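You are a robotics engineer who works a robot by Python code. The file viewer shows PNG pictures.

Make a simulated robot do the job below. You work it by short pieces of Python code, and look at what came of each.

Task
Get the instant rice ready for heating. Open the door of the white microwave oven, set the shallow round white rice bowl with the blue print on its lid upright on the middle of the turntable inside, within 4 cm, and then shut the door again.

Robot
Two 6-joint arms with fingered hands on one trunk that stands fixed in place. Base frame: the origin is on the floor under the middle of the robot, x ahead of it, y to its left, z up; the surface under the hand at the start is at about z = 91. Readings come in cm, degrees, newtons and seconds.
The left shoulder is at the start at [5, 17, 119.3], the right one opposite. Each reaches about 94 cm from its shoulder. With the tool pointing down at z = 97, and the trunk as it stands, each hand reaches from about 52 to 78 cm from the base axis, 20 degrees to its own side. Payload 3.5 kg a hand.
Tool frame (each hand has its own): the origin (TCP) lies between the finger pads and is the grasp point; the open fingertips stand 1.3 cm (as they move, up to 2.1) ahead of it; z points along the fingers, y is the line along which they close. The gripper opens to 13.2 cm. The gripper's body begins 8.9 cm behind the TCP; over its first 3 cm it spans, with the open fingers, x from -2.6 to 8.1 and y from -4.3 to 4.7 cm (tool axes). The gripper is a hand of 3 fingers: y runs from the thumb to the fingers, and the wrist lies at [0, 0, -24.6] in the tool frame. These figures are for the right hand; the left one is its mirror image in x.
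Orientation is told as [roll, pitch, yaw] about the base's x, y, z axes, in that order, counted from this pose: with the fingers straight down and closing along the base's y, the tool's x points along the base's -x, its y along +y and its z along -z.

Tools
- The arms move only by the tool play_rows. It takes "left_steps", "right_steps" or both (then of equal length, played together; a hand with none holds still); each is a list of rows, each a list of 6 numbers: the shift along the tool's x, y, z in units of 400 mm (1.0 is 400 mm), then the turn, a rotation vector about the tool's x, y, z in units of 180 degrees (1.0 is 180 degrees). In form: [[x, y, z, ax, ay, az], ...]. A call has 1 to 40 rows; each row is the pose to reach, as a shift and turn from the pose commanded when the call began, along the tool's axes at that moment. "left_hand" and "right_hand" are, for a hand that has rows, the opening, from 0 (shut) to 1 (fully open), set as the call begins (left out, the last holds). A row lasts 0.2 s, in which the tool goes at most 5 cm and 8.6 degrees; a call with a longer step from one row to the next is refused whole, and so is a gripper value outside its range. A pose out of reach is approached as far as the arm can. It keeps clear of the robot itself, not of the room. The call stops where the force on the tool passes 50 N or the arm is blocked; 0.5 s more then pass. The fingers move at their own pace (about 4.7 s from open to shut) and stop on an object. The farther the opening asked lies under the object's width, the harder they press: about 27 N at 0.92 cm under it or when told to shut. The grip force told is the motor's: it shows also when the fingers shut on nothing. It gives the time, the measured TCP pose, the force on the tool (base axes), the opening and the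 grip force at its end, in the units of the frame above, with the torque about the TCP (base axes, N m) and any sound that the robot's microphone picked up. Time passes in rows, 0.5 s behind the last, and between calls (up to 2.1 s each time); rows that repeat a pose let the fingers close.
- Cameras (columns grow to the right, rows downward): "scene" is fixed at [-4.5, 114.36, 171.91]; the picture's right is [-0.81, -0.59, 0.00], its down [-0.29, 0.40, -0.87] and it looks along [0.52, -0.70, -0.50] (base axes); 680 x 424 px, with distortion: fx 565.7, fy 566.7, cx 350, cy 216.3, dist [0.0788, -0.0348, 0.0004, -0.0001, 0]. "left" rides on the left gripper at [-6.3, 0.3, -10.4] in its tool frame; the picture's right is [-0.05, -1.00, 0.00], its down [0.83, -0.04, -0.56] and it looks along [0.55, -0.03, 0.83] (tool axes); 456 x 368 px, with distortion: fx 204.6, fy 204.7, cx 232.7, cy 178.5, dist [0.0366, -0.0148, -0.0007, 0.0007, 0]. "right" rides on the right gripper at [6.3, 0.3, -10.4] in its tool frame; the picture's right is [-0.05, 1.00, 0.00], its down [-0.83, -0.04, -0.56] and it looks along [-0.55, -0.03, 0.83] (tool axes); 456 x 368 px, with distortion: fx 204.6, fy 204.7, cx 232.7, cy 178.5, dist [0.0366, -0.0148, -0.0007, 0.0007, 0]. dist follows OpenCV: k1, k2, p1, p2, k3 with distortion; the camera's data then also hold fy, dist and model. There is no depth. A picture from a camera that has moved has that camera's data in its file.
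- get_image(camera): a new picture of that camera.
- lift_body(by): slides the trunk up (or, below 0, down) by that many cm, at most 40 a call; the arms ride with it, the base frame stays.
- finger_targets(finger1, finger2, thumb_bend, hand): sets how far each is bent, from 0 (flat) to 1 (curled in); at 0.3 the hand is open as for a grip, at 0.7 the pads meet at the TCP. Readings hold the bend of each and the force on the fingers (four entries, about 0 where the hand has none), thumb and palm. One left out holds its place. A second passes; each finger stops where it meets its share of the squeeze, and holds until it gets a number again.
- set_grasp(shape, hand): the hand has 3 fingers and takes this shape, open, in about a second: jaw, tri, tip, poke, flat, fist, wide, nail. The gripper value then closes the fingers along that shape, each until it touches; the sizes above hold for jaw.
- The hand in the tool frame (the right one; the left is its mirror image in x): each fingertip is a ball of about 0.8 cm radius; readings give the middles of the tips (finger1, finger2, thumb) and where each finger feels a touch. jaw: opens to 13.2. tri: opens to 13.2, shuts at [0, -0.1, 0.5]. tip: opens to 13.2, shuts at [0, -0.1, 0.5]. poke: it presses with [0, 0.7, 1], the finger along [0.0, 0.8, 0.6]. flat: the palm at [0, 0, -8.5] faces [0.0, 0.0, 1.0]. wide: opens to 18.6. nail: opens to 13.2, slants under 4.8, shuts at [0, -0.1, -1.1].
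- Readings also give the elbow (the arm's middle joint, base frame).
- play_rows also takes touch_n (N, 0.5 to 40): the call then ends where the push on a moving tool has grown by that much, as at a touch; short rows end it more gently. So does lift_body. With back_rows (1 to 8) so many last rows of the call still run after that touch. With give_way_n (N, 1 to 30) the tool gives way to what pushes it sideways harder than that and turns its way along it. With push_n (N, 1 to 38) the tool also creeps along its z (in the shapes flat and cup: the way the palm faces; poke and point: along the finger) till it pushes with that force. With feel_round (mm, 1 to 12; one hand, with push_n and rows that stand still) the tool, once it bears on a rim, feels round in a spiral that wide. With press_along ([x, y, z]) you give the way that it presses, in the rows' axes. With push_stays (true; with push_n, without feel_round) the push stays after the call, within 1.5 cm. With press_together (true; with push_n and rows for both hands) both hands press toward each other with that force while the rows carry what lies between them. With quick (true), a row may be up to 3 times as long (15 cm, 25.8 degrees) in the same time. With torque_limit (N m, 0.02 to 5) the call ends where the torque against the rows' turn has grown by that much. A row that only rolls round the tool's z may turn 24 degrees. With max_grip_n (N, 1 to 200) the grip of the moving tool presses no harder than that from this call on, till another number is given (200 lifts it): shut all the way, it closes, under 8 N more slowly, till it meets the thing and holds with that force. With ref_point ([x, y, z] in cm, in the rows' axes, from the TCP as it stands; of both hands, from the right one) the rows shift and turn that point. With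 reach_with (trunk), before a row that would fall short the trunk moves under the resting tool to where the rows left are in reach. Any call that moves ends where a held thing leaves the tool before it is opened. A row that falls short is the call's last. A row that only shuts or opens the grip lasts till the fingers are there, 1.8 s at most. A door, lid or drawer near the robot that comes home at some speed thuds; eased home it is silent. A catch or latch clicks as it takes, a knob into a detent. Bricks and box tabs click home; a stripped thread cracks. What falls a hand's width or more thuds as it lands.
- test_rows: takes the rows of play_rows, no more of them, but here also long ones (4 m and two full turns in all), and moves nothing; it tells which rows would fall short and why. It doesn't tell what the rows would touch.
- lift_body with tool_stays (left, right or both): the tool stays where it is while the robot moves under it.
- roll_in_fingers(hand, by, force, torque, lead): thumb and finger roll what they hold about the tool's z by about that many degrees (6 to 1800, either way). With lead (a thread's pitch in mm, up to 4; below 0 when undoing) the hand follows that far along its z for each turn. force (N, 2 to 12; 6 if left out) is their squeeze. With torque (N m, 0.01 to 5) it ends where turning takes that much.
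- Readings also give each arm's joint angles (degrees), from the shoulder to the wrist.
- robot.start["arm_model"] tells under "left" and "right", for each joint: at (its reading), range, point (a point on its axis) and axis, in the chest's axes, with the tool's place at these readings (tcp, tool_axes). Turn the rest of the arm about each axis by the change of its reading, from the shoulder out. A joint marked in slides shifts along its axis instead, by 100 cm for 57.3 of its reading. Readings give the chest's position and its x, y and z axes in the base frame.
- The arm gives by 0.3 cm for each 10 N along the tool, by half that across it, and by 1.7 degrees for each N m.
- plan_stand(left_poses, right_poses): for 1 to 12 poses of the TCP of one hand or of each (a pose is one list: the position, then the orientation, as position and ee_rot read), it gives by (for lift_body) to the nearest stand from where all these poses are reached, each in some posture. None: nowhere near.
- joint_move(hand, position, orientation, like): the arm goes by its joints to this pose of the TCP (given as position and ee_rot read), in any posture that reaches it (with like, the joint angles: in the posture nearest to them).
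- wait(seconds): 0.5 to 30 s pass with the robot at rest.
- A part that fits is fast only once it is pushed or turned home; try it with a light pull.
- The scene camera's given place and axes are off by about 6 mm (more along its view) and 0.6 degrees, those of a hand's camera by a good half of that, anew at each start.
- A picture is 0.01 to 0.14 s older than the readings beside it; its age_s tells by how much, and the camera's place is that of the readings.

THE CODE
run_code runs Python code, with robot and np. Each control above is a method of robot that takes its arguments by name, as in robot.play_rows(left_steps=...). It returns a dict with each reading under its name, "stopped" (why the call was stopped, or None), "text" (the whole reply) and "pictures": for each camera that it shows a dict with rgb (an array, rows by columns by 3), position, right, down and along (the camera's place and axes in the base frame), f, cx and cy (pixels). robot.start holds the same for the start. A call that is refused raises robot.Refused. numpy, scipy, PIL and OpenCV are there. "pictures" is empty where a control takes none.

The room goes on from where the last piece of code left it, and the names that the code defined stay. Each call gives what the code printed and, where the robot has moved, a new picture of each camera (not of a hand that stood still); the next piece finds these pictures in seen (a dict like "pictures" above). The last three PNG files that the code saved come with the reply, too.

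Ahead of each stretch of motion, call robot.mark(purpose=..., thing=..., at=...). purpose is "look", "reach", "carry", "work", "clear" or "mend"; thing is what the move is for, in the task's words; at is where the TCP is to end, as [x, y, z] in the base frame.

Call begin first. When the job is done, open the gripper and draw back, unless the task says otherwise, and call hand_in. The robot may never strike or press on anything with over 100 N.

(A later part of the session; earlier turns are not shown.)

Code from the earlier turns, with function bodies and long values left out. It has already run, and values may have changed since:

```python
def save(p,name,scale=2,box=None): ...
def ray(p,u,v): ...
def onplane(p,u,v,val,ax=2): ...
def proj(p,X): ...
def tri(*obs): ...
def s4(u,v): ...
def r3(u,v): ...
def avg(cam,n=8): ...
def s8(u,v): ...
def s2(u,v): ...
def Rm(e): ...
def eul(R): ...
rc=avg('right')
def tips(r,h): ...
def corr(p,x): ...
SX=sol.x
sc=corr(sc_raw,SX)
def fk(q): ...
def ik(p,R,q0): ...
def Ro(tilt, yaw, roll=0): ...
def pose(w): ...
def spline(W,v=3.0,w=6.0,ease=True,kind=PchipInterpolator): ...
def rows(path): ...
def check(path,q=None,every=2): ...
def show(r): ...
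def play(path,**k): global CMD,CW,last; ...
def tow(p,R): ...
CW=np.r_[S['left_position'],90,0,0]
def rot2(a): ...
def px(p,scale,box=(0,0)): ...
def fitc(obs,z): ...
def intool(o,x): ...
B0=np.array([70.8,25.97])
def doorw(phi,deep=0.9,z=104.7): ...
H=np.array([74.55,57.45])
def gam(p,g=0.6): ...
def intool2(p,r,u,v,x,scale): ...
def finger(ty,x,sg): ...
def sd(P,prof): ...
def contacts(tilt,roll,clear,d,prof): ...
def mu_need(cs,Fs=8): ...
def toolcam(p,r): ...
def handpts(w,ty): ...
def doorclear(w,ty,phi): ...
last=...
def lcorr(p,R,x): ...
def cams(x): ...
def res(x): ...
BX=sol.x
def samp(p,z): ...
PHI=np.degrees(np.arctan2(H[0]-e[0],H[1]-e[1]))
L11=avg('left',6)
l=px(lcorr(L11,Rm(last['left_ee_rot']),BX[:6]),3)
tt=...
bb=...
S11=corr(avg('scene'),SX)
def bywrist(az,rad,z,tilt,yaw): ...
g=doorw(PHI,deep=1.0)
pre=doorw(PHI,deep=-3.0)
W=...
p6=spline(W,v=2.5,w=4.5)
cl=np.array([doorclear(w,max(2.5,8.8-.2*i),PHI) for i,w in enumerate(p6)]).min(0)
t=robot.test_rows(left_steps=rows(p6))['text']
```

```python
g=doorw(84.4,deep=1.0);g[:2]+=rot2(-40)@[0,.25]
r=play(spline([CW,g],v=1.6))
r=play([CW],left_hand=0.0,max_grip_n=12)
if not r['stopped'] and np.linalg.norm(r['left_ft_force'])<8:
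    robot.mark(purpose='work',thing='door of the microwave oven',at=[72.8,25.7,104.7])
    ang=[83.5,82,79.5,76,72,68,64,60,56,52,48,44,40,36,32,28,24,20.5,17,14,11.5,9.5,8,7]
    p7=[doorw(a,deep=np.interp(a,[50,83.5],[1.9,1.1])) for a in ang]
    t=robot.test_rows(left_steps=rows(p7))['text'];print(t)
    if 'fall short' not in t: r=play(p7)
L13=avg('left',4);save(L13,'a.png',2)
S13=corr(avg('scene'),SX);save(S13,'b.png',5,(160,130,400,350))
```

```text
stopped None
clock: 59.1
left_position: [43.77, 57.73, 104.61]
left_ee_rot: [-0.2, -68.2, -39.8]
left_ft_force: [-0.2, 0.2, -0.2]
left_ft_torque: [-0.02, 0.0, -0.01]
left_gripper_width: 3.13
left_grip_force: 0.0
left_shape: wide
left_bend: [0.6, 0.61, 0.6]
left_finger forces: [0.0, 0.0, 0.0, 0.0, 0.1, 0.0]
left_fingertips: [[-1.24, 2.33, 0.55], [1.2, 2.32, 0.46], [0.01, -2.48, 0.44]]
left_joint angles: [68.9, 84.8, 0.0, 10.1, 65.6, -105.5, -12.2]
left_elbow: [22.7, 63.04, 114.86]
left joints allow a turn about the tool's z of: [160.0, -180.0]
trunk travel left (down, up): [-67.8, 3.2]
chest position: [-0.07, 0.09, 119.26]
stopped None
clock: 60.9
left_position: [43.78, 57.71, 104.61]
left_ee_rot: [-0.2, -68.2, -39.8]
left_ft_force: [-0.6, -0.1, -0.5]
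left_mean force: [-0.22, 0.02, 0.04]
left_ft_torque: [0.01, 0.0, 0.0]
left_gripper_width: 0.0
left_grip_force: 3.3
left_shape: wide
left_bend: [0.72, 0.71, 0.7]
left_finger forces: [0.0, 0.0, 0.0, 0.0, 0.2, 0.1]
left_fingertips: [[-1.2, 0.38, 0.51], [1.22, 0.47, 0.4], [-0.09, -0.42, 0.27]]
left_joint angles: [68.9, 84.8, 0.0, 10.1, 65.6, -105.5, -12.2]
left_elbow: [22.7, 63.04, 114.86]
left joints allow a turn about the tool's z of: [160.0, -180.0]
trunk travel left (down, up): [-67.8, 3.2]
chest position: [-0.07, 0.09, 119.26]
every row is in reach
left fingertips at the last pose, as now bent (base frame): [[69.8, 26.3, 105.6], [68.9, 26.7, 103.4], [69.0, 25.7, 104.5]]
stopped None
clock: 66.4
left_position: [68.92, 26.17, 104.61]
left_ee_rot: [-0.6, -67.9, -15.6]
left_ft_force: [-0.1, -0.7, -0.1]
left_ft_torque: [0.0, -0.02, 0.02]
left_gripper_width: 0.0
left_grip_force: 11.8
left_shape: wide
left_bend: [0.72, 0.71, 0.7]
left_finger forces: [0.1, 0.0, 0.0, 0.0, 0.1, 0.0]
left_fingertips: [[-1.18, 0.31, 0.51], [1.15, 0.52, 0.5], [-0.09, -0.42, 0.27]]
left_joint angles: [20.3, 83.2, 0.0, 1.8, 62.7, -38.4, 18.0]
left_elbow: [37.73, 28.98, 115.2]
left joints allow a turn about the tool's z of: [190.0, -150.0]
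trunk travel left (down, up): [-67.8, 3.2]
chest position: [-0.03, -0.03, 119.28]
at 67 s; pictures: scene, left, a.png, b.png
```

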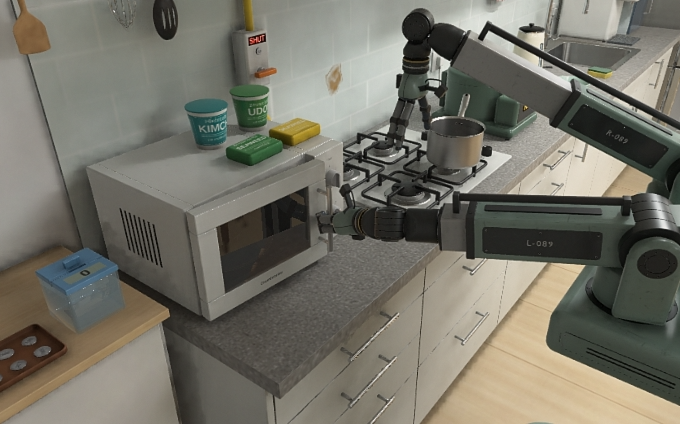

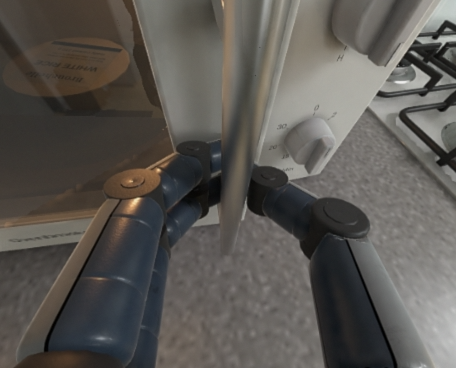

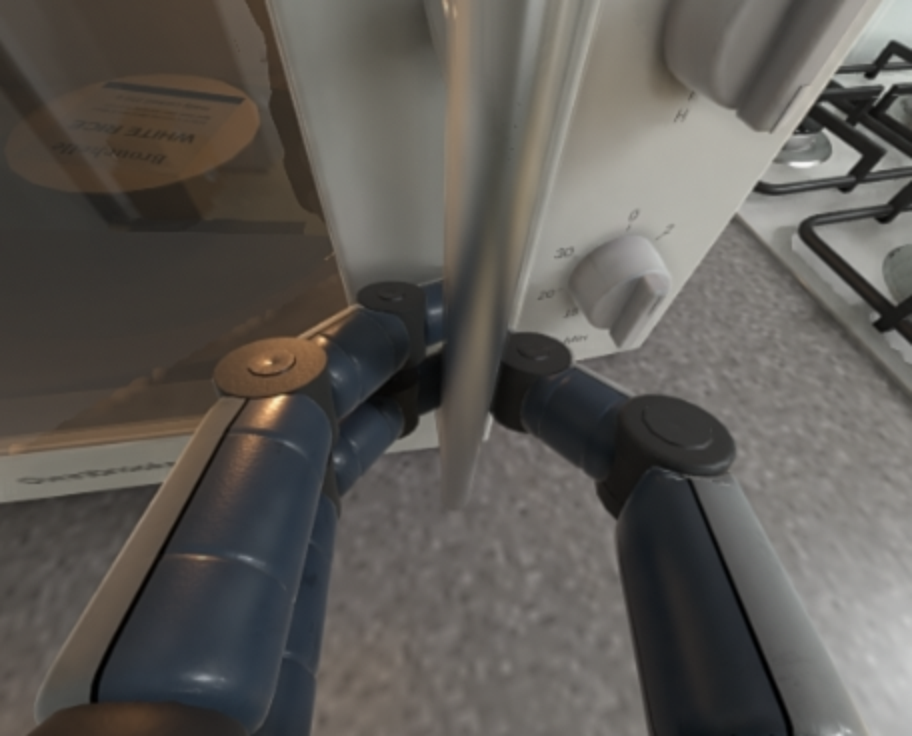

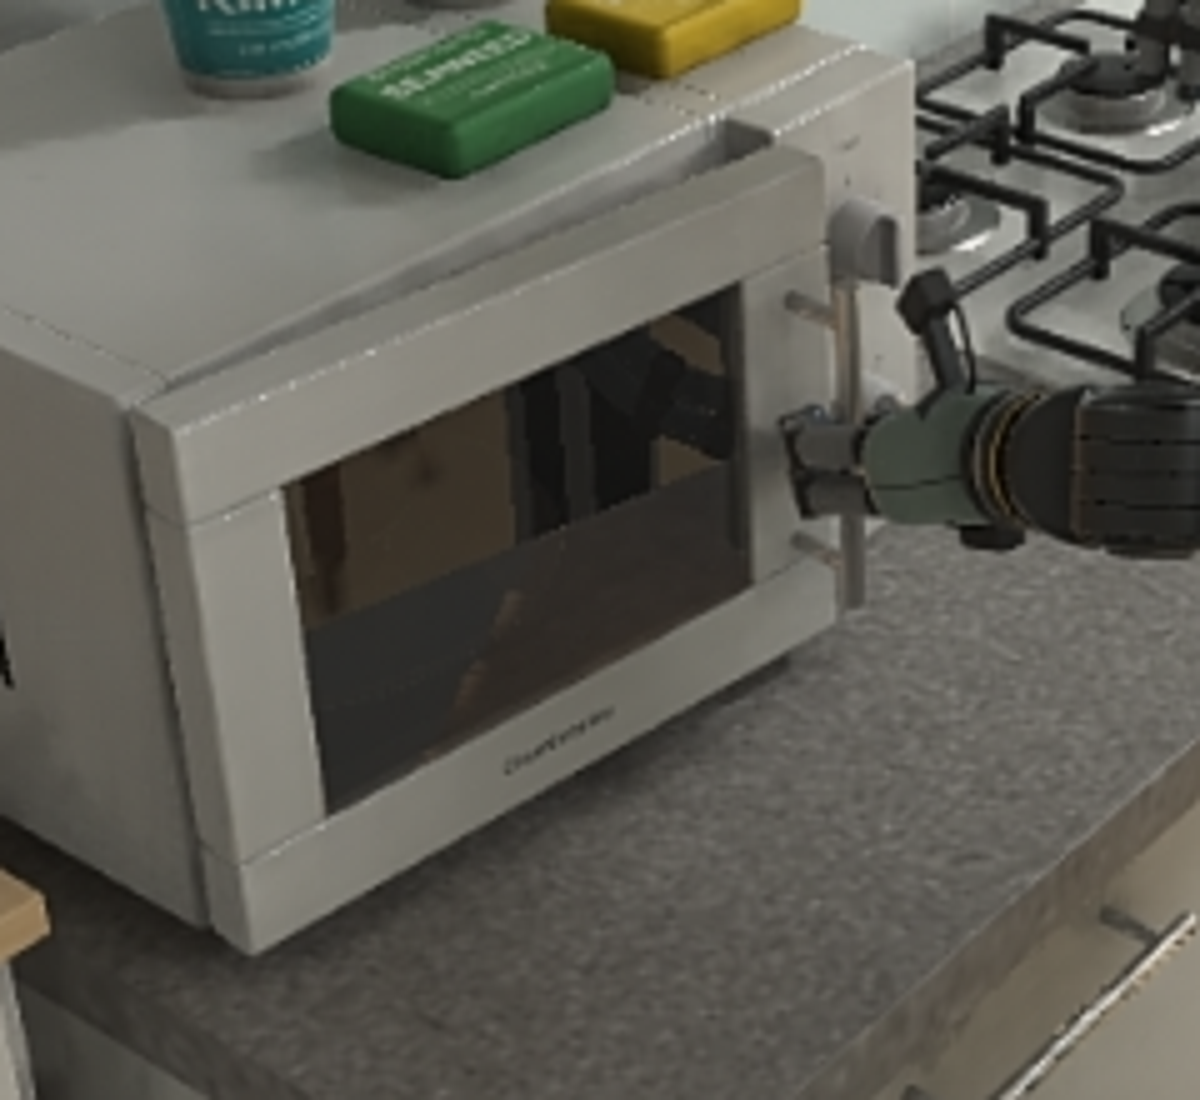

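```python
p8=[doorw(a,deep=1.9) for a in [6.3,5.5,4.7,3.9,3.1,2.4,1.8,1.3,.8,.4,0]]+[doorw(0,deep=d) for d in (2.05,2.2,2.35)]
r=play(p8,touch_n=10)
L14=avg('left',4);save(L14,'a.png',2)
S14=corr(avg('scene'),SX);save(S14,'b.png',5,(160,130,400,350))
```

```text
stopped stopped in row 14 (left hand): the force on the tool changed by as much as was asked; the commanded pose now lies on the row's line, as far along as the tool got
clock: 70.8
left_position: [72.61, 25.66, 104.73]
left_ee_rot: [-1.0, -67.9, -7.2]
left_ft_force: [-2.6, 0.3, 0.2]
left_ft_torque: [-0.03, -0.02, -0.01]
left_gripper_width: 0.0
left_grip_force: 12.0
left_shape: wide
left_bend: [0.72, 0.72, 0.7]
left_finger forces: [0.1, 0.0, 0.0, 0.0, 0.1, 0.1]
left_fingertips: [[-1.23, 0.1, 0.37], [1.26, 0.42, 0.4], [0.06, -0.25, 0.24]]
left_joint angles: [14.9, 83.5, 0.0, 2.8, 52.9, -27.2, 31.7]
left_elbow: [40.39, 26.14, 114.84]
left joints allow a turn about the tool's z of: [200.0, -140.0]
trunk travel left (down, up): [-67.8, 3.2]
chest position: [-0.06, -0.03, 119.29]
heard: click
stopped in row 14 (left hand): the force on the tool changed by as much as was asked; the commanded pose now lies on the row's line, as far along as the tool got
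at 71 s; pictures: scene, left, a.png, b.png
```

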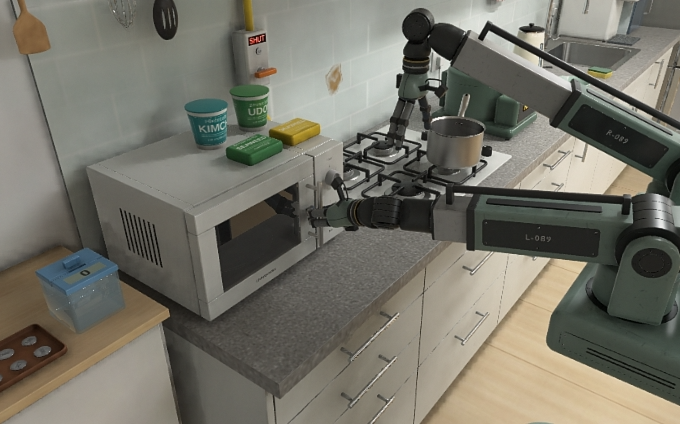

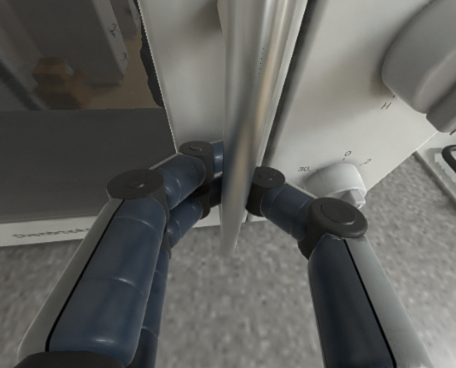

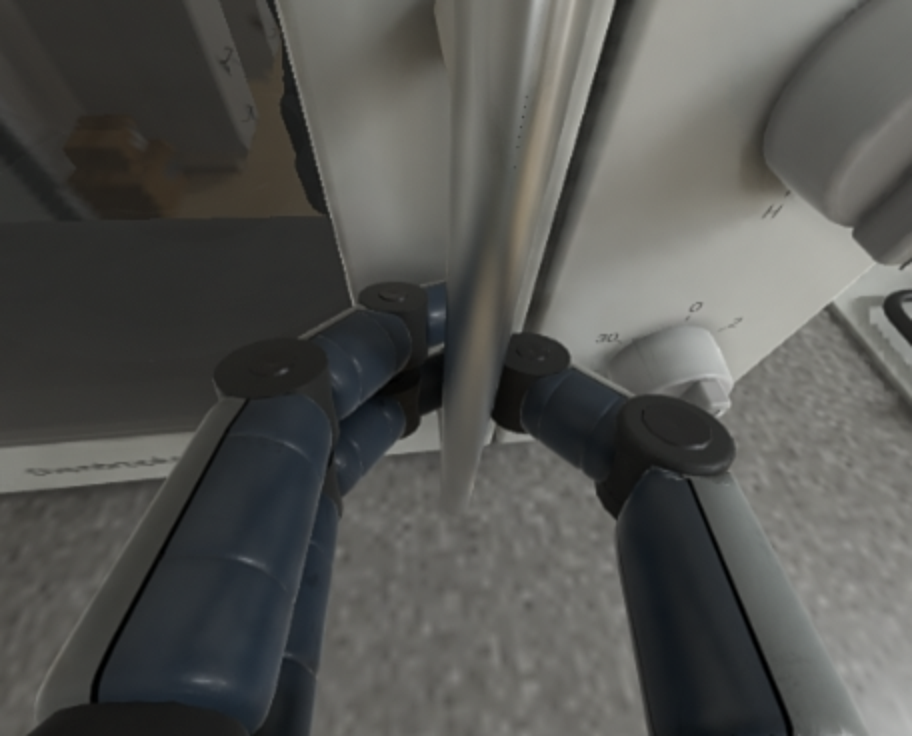

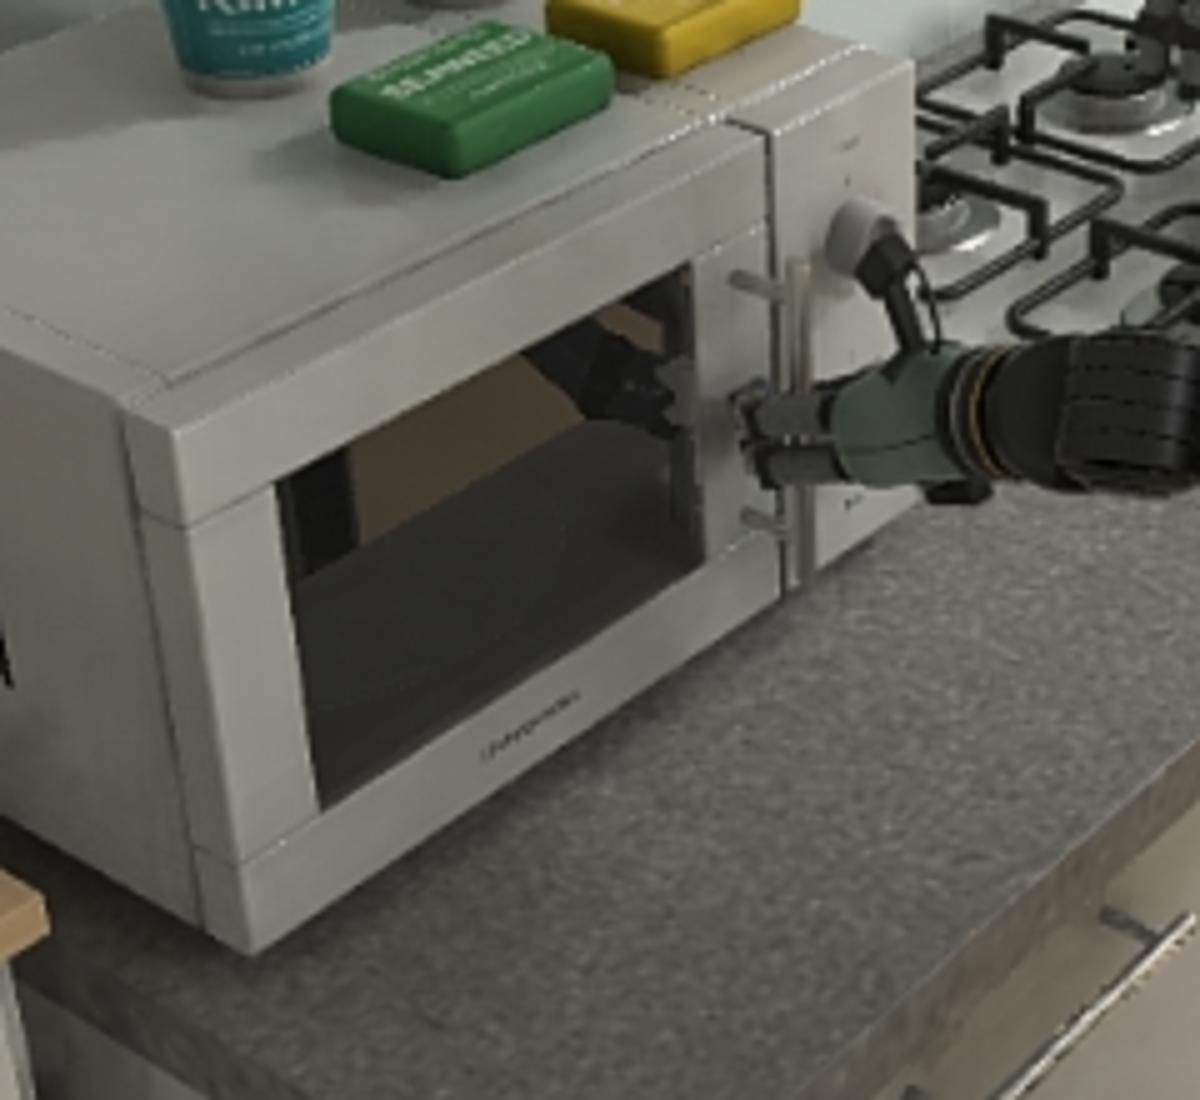

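```python
robot.mark(purpose='clear',thing='door of the microwave oven',at=[56,34,108])
w1=doorw(0,deep=0.95);w=CW.copy()
r=play([w+(w1-w)*t for t in (.4,.7,.85,.95,1,1,1)],left_hand=0.22)
if r['left_gripper_width']>3 and not r['stopped']:
    p9=spline([CW,[66,26.6,105,37,-8],[56,34,108,60,-10]],v=2.5,w=5)
    t=robot.test_rows(left_steps=rows(p9))['text'];print(t)
    if 'fall short' not in t: r=play(p9,left_hand=0.6)
S15=corr(avg('scene'),SX);save(S15,'b.png',2)
R15=avg('right')
d=np.abs(S15['rgb'].astype(int)-sc['rgb'].astype(int)).clip(0,63)*4;save(d,'a.png',2)
save(np.hstack([rc['rgb'],R15['rgb']]),'c.png',1.6)
```

```text
stopped None
clock: 72.3
left_position: [71.84, 25.84, 104.64]
left_ee_rot: [0.9, -68.0, -9.0]
left_ft_force: [-0.3, -0.3, -0.4]
left_mean force: [-0.19, -0.04, -0.04]
left_ft_torque: [0.01, 0.02, 0.02]
left_gripper_width: 4.09
left_grip_force: 0.1
left_shape: wide
left_bend: [0.58, 0.58, 0.58]
left_finger forces: [0.0, 0.1, 0.1, 0.0, 0.1, 0.0]
left_fingertips: [[-1.15, 2.86, 0.57], [1.22, 2.76, 0.52], [0.02, -2.89, 0.42]]
left_joint angles: [15.2, 83.4, 0.0, 2.4, 53.1, -27.2, 30.7]
left_elbow: [39.86, 26.43, 115.11]
left joints allow a turn about the tool's z of: [200.0, -140.0]
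trunk travel left (down, up): [-67.8, 3.2]
chest position: [-0.03, -0.03, 119.28]
every row is in reach
left fingertips at the last pose, as now bent (base frame): [[57.8, 36.6, 108.1], [55.7, 36.9, 106.9], [55.7, 31.1, 107.6]]
stopped None
clock: 75.0
left_position: [56.05, 34.15, 107.94]
left_ee_rot: [0.2, -30.3, -10.1]
left_ft_force: [0.9, -1.1, -0.6]
left_ft_torque: [-0.01, -0.02, -0.02]
left_gripper_width: 11.14
left_grip_force: 0.0
left_shape: wide
left_bend: [0.36, 0.36, 0.37]
left_finger forces: [0.1, 0.0, 0.1, 0.1, 0.1, 0.1]
left_fingertips: [[-1.25, 6.45, 0.55], [1.19, 6.49, 0.48], [0.01, -6.48, 0.4]]
left_joint angles: [26.2, 103.1, 0.0, 1.3, 17.5, -78.3, 54.0]
left_elbow: [35.09, 31.72, 126.82]
left joints allow a turn about the tool's z of: [220.0, -110.0]
trunk travel left (down, up): [-67.8, 3.2]
chest position: [-0.04, -0.02, 119.28]
at 75 s; pictures: scene, left, b.png, a.png, c.png
```

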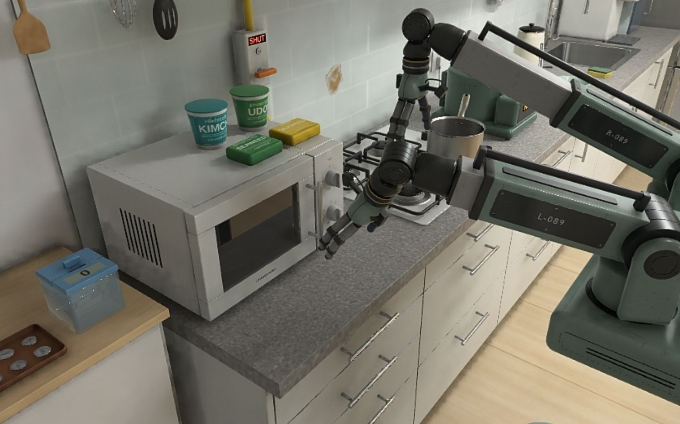

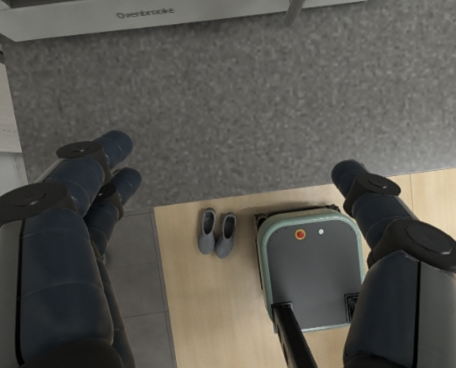

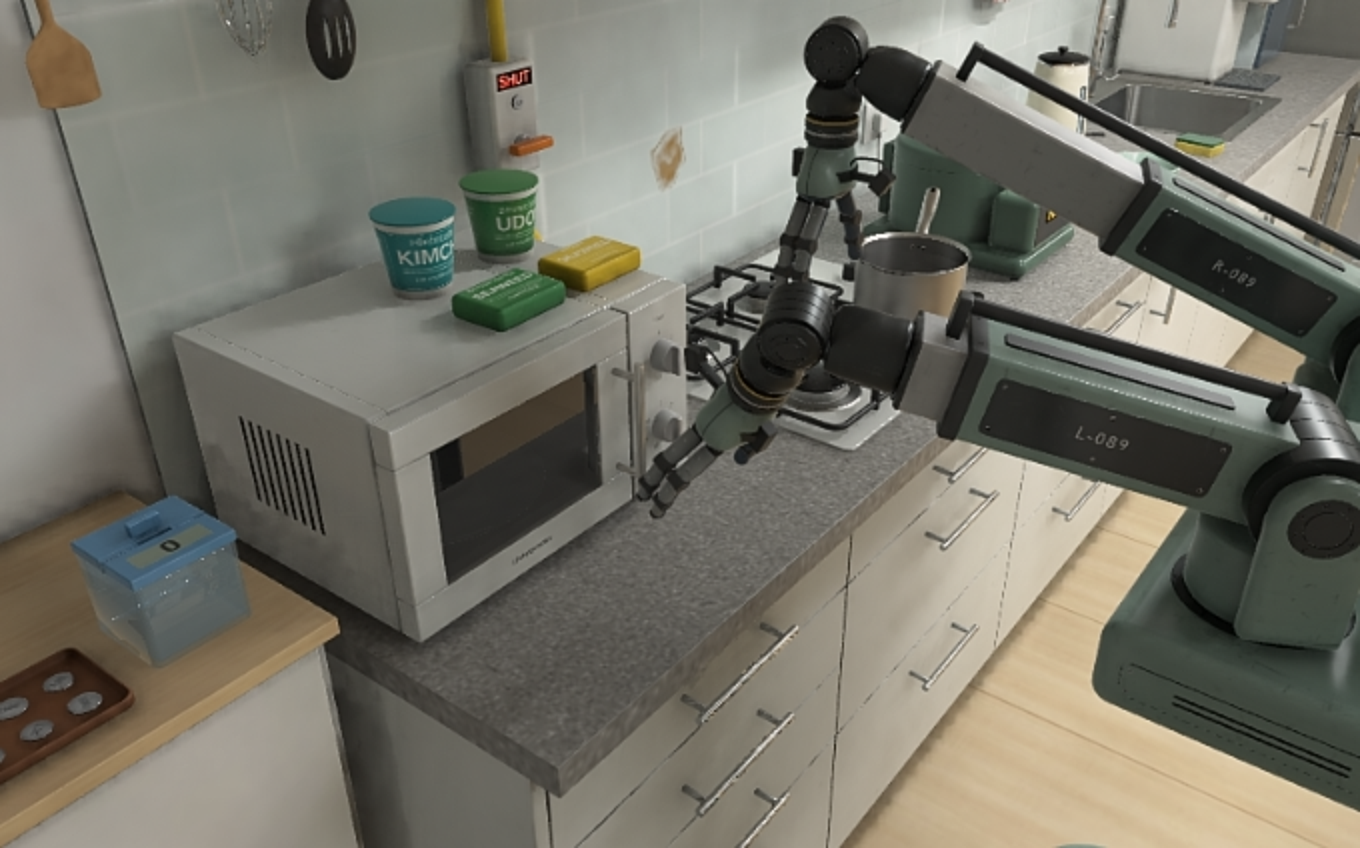

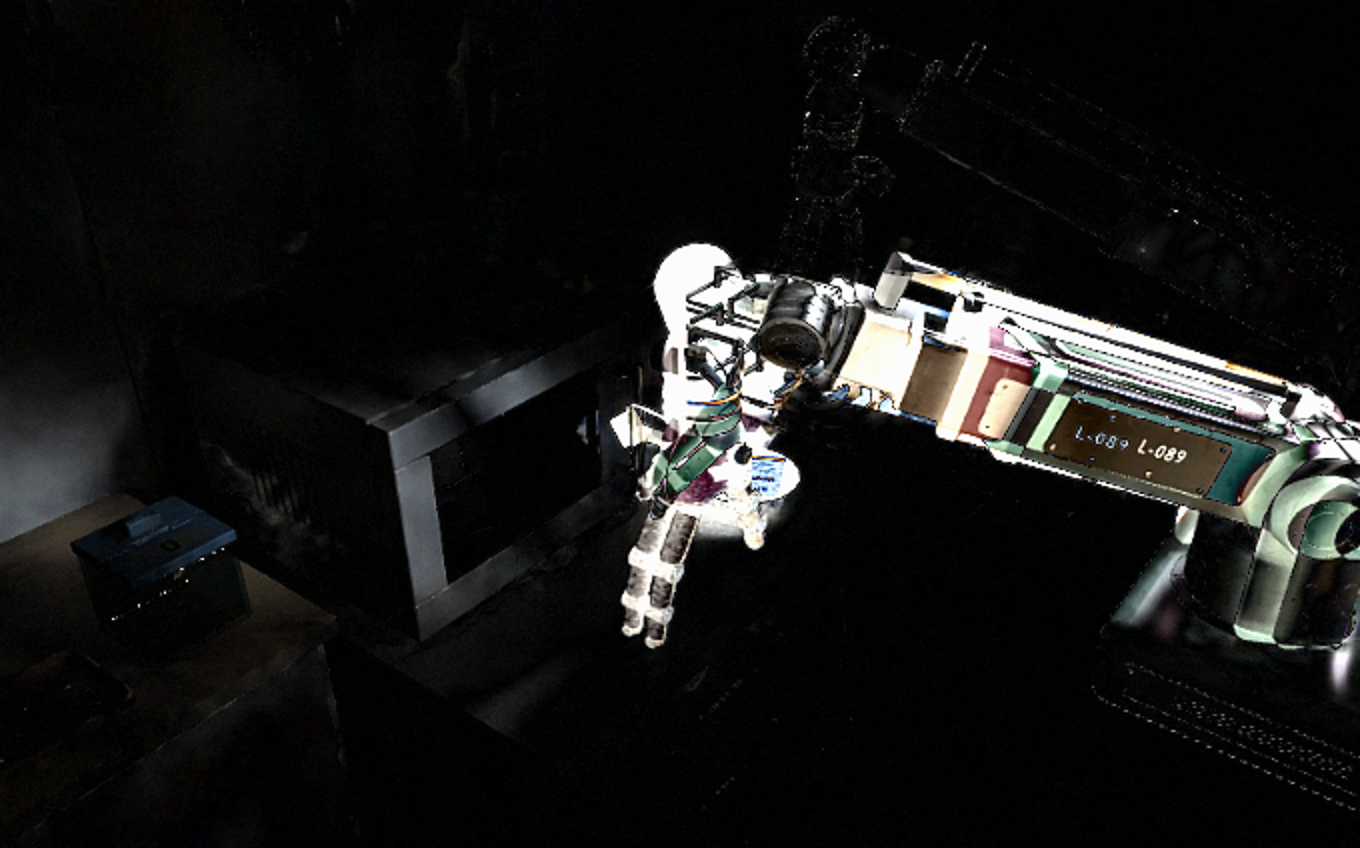

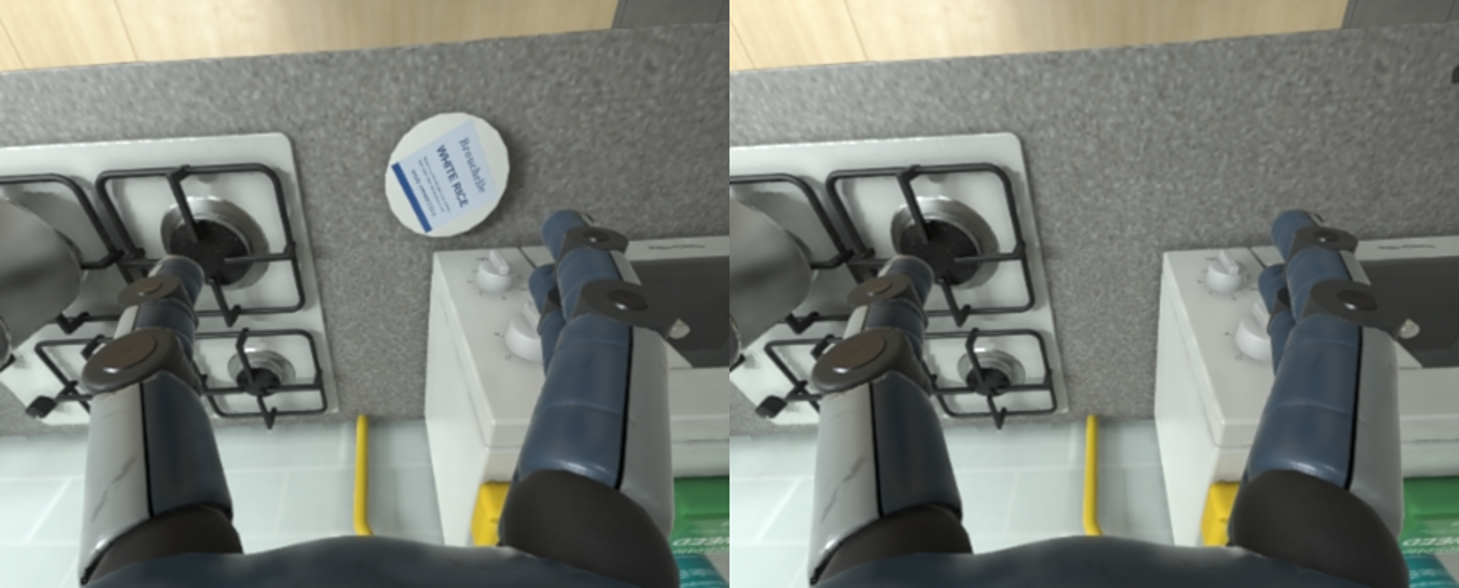

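Request:
hand_in()

```text
Handed in.
```

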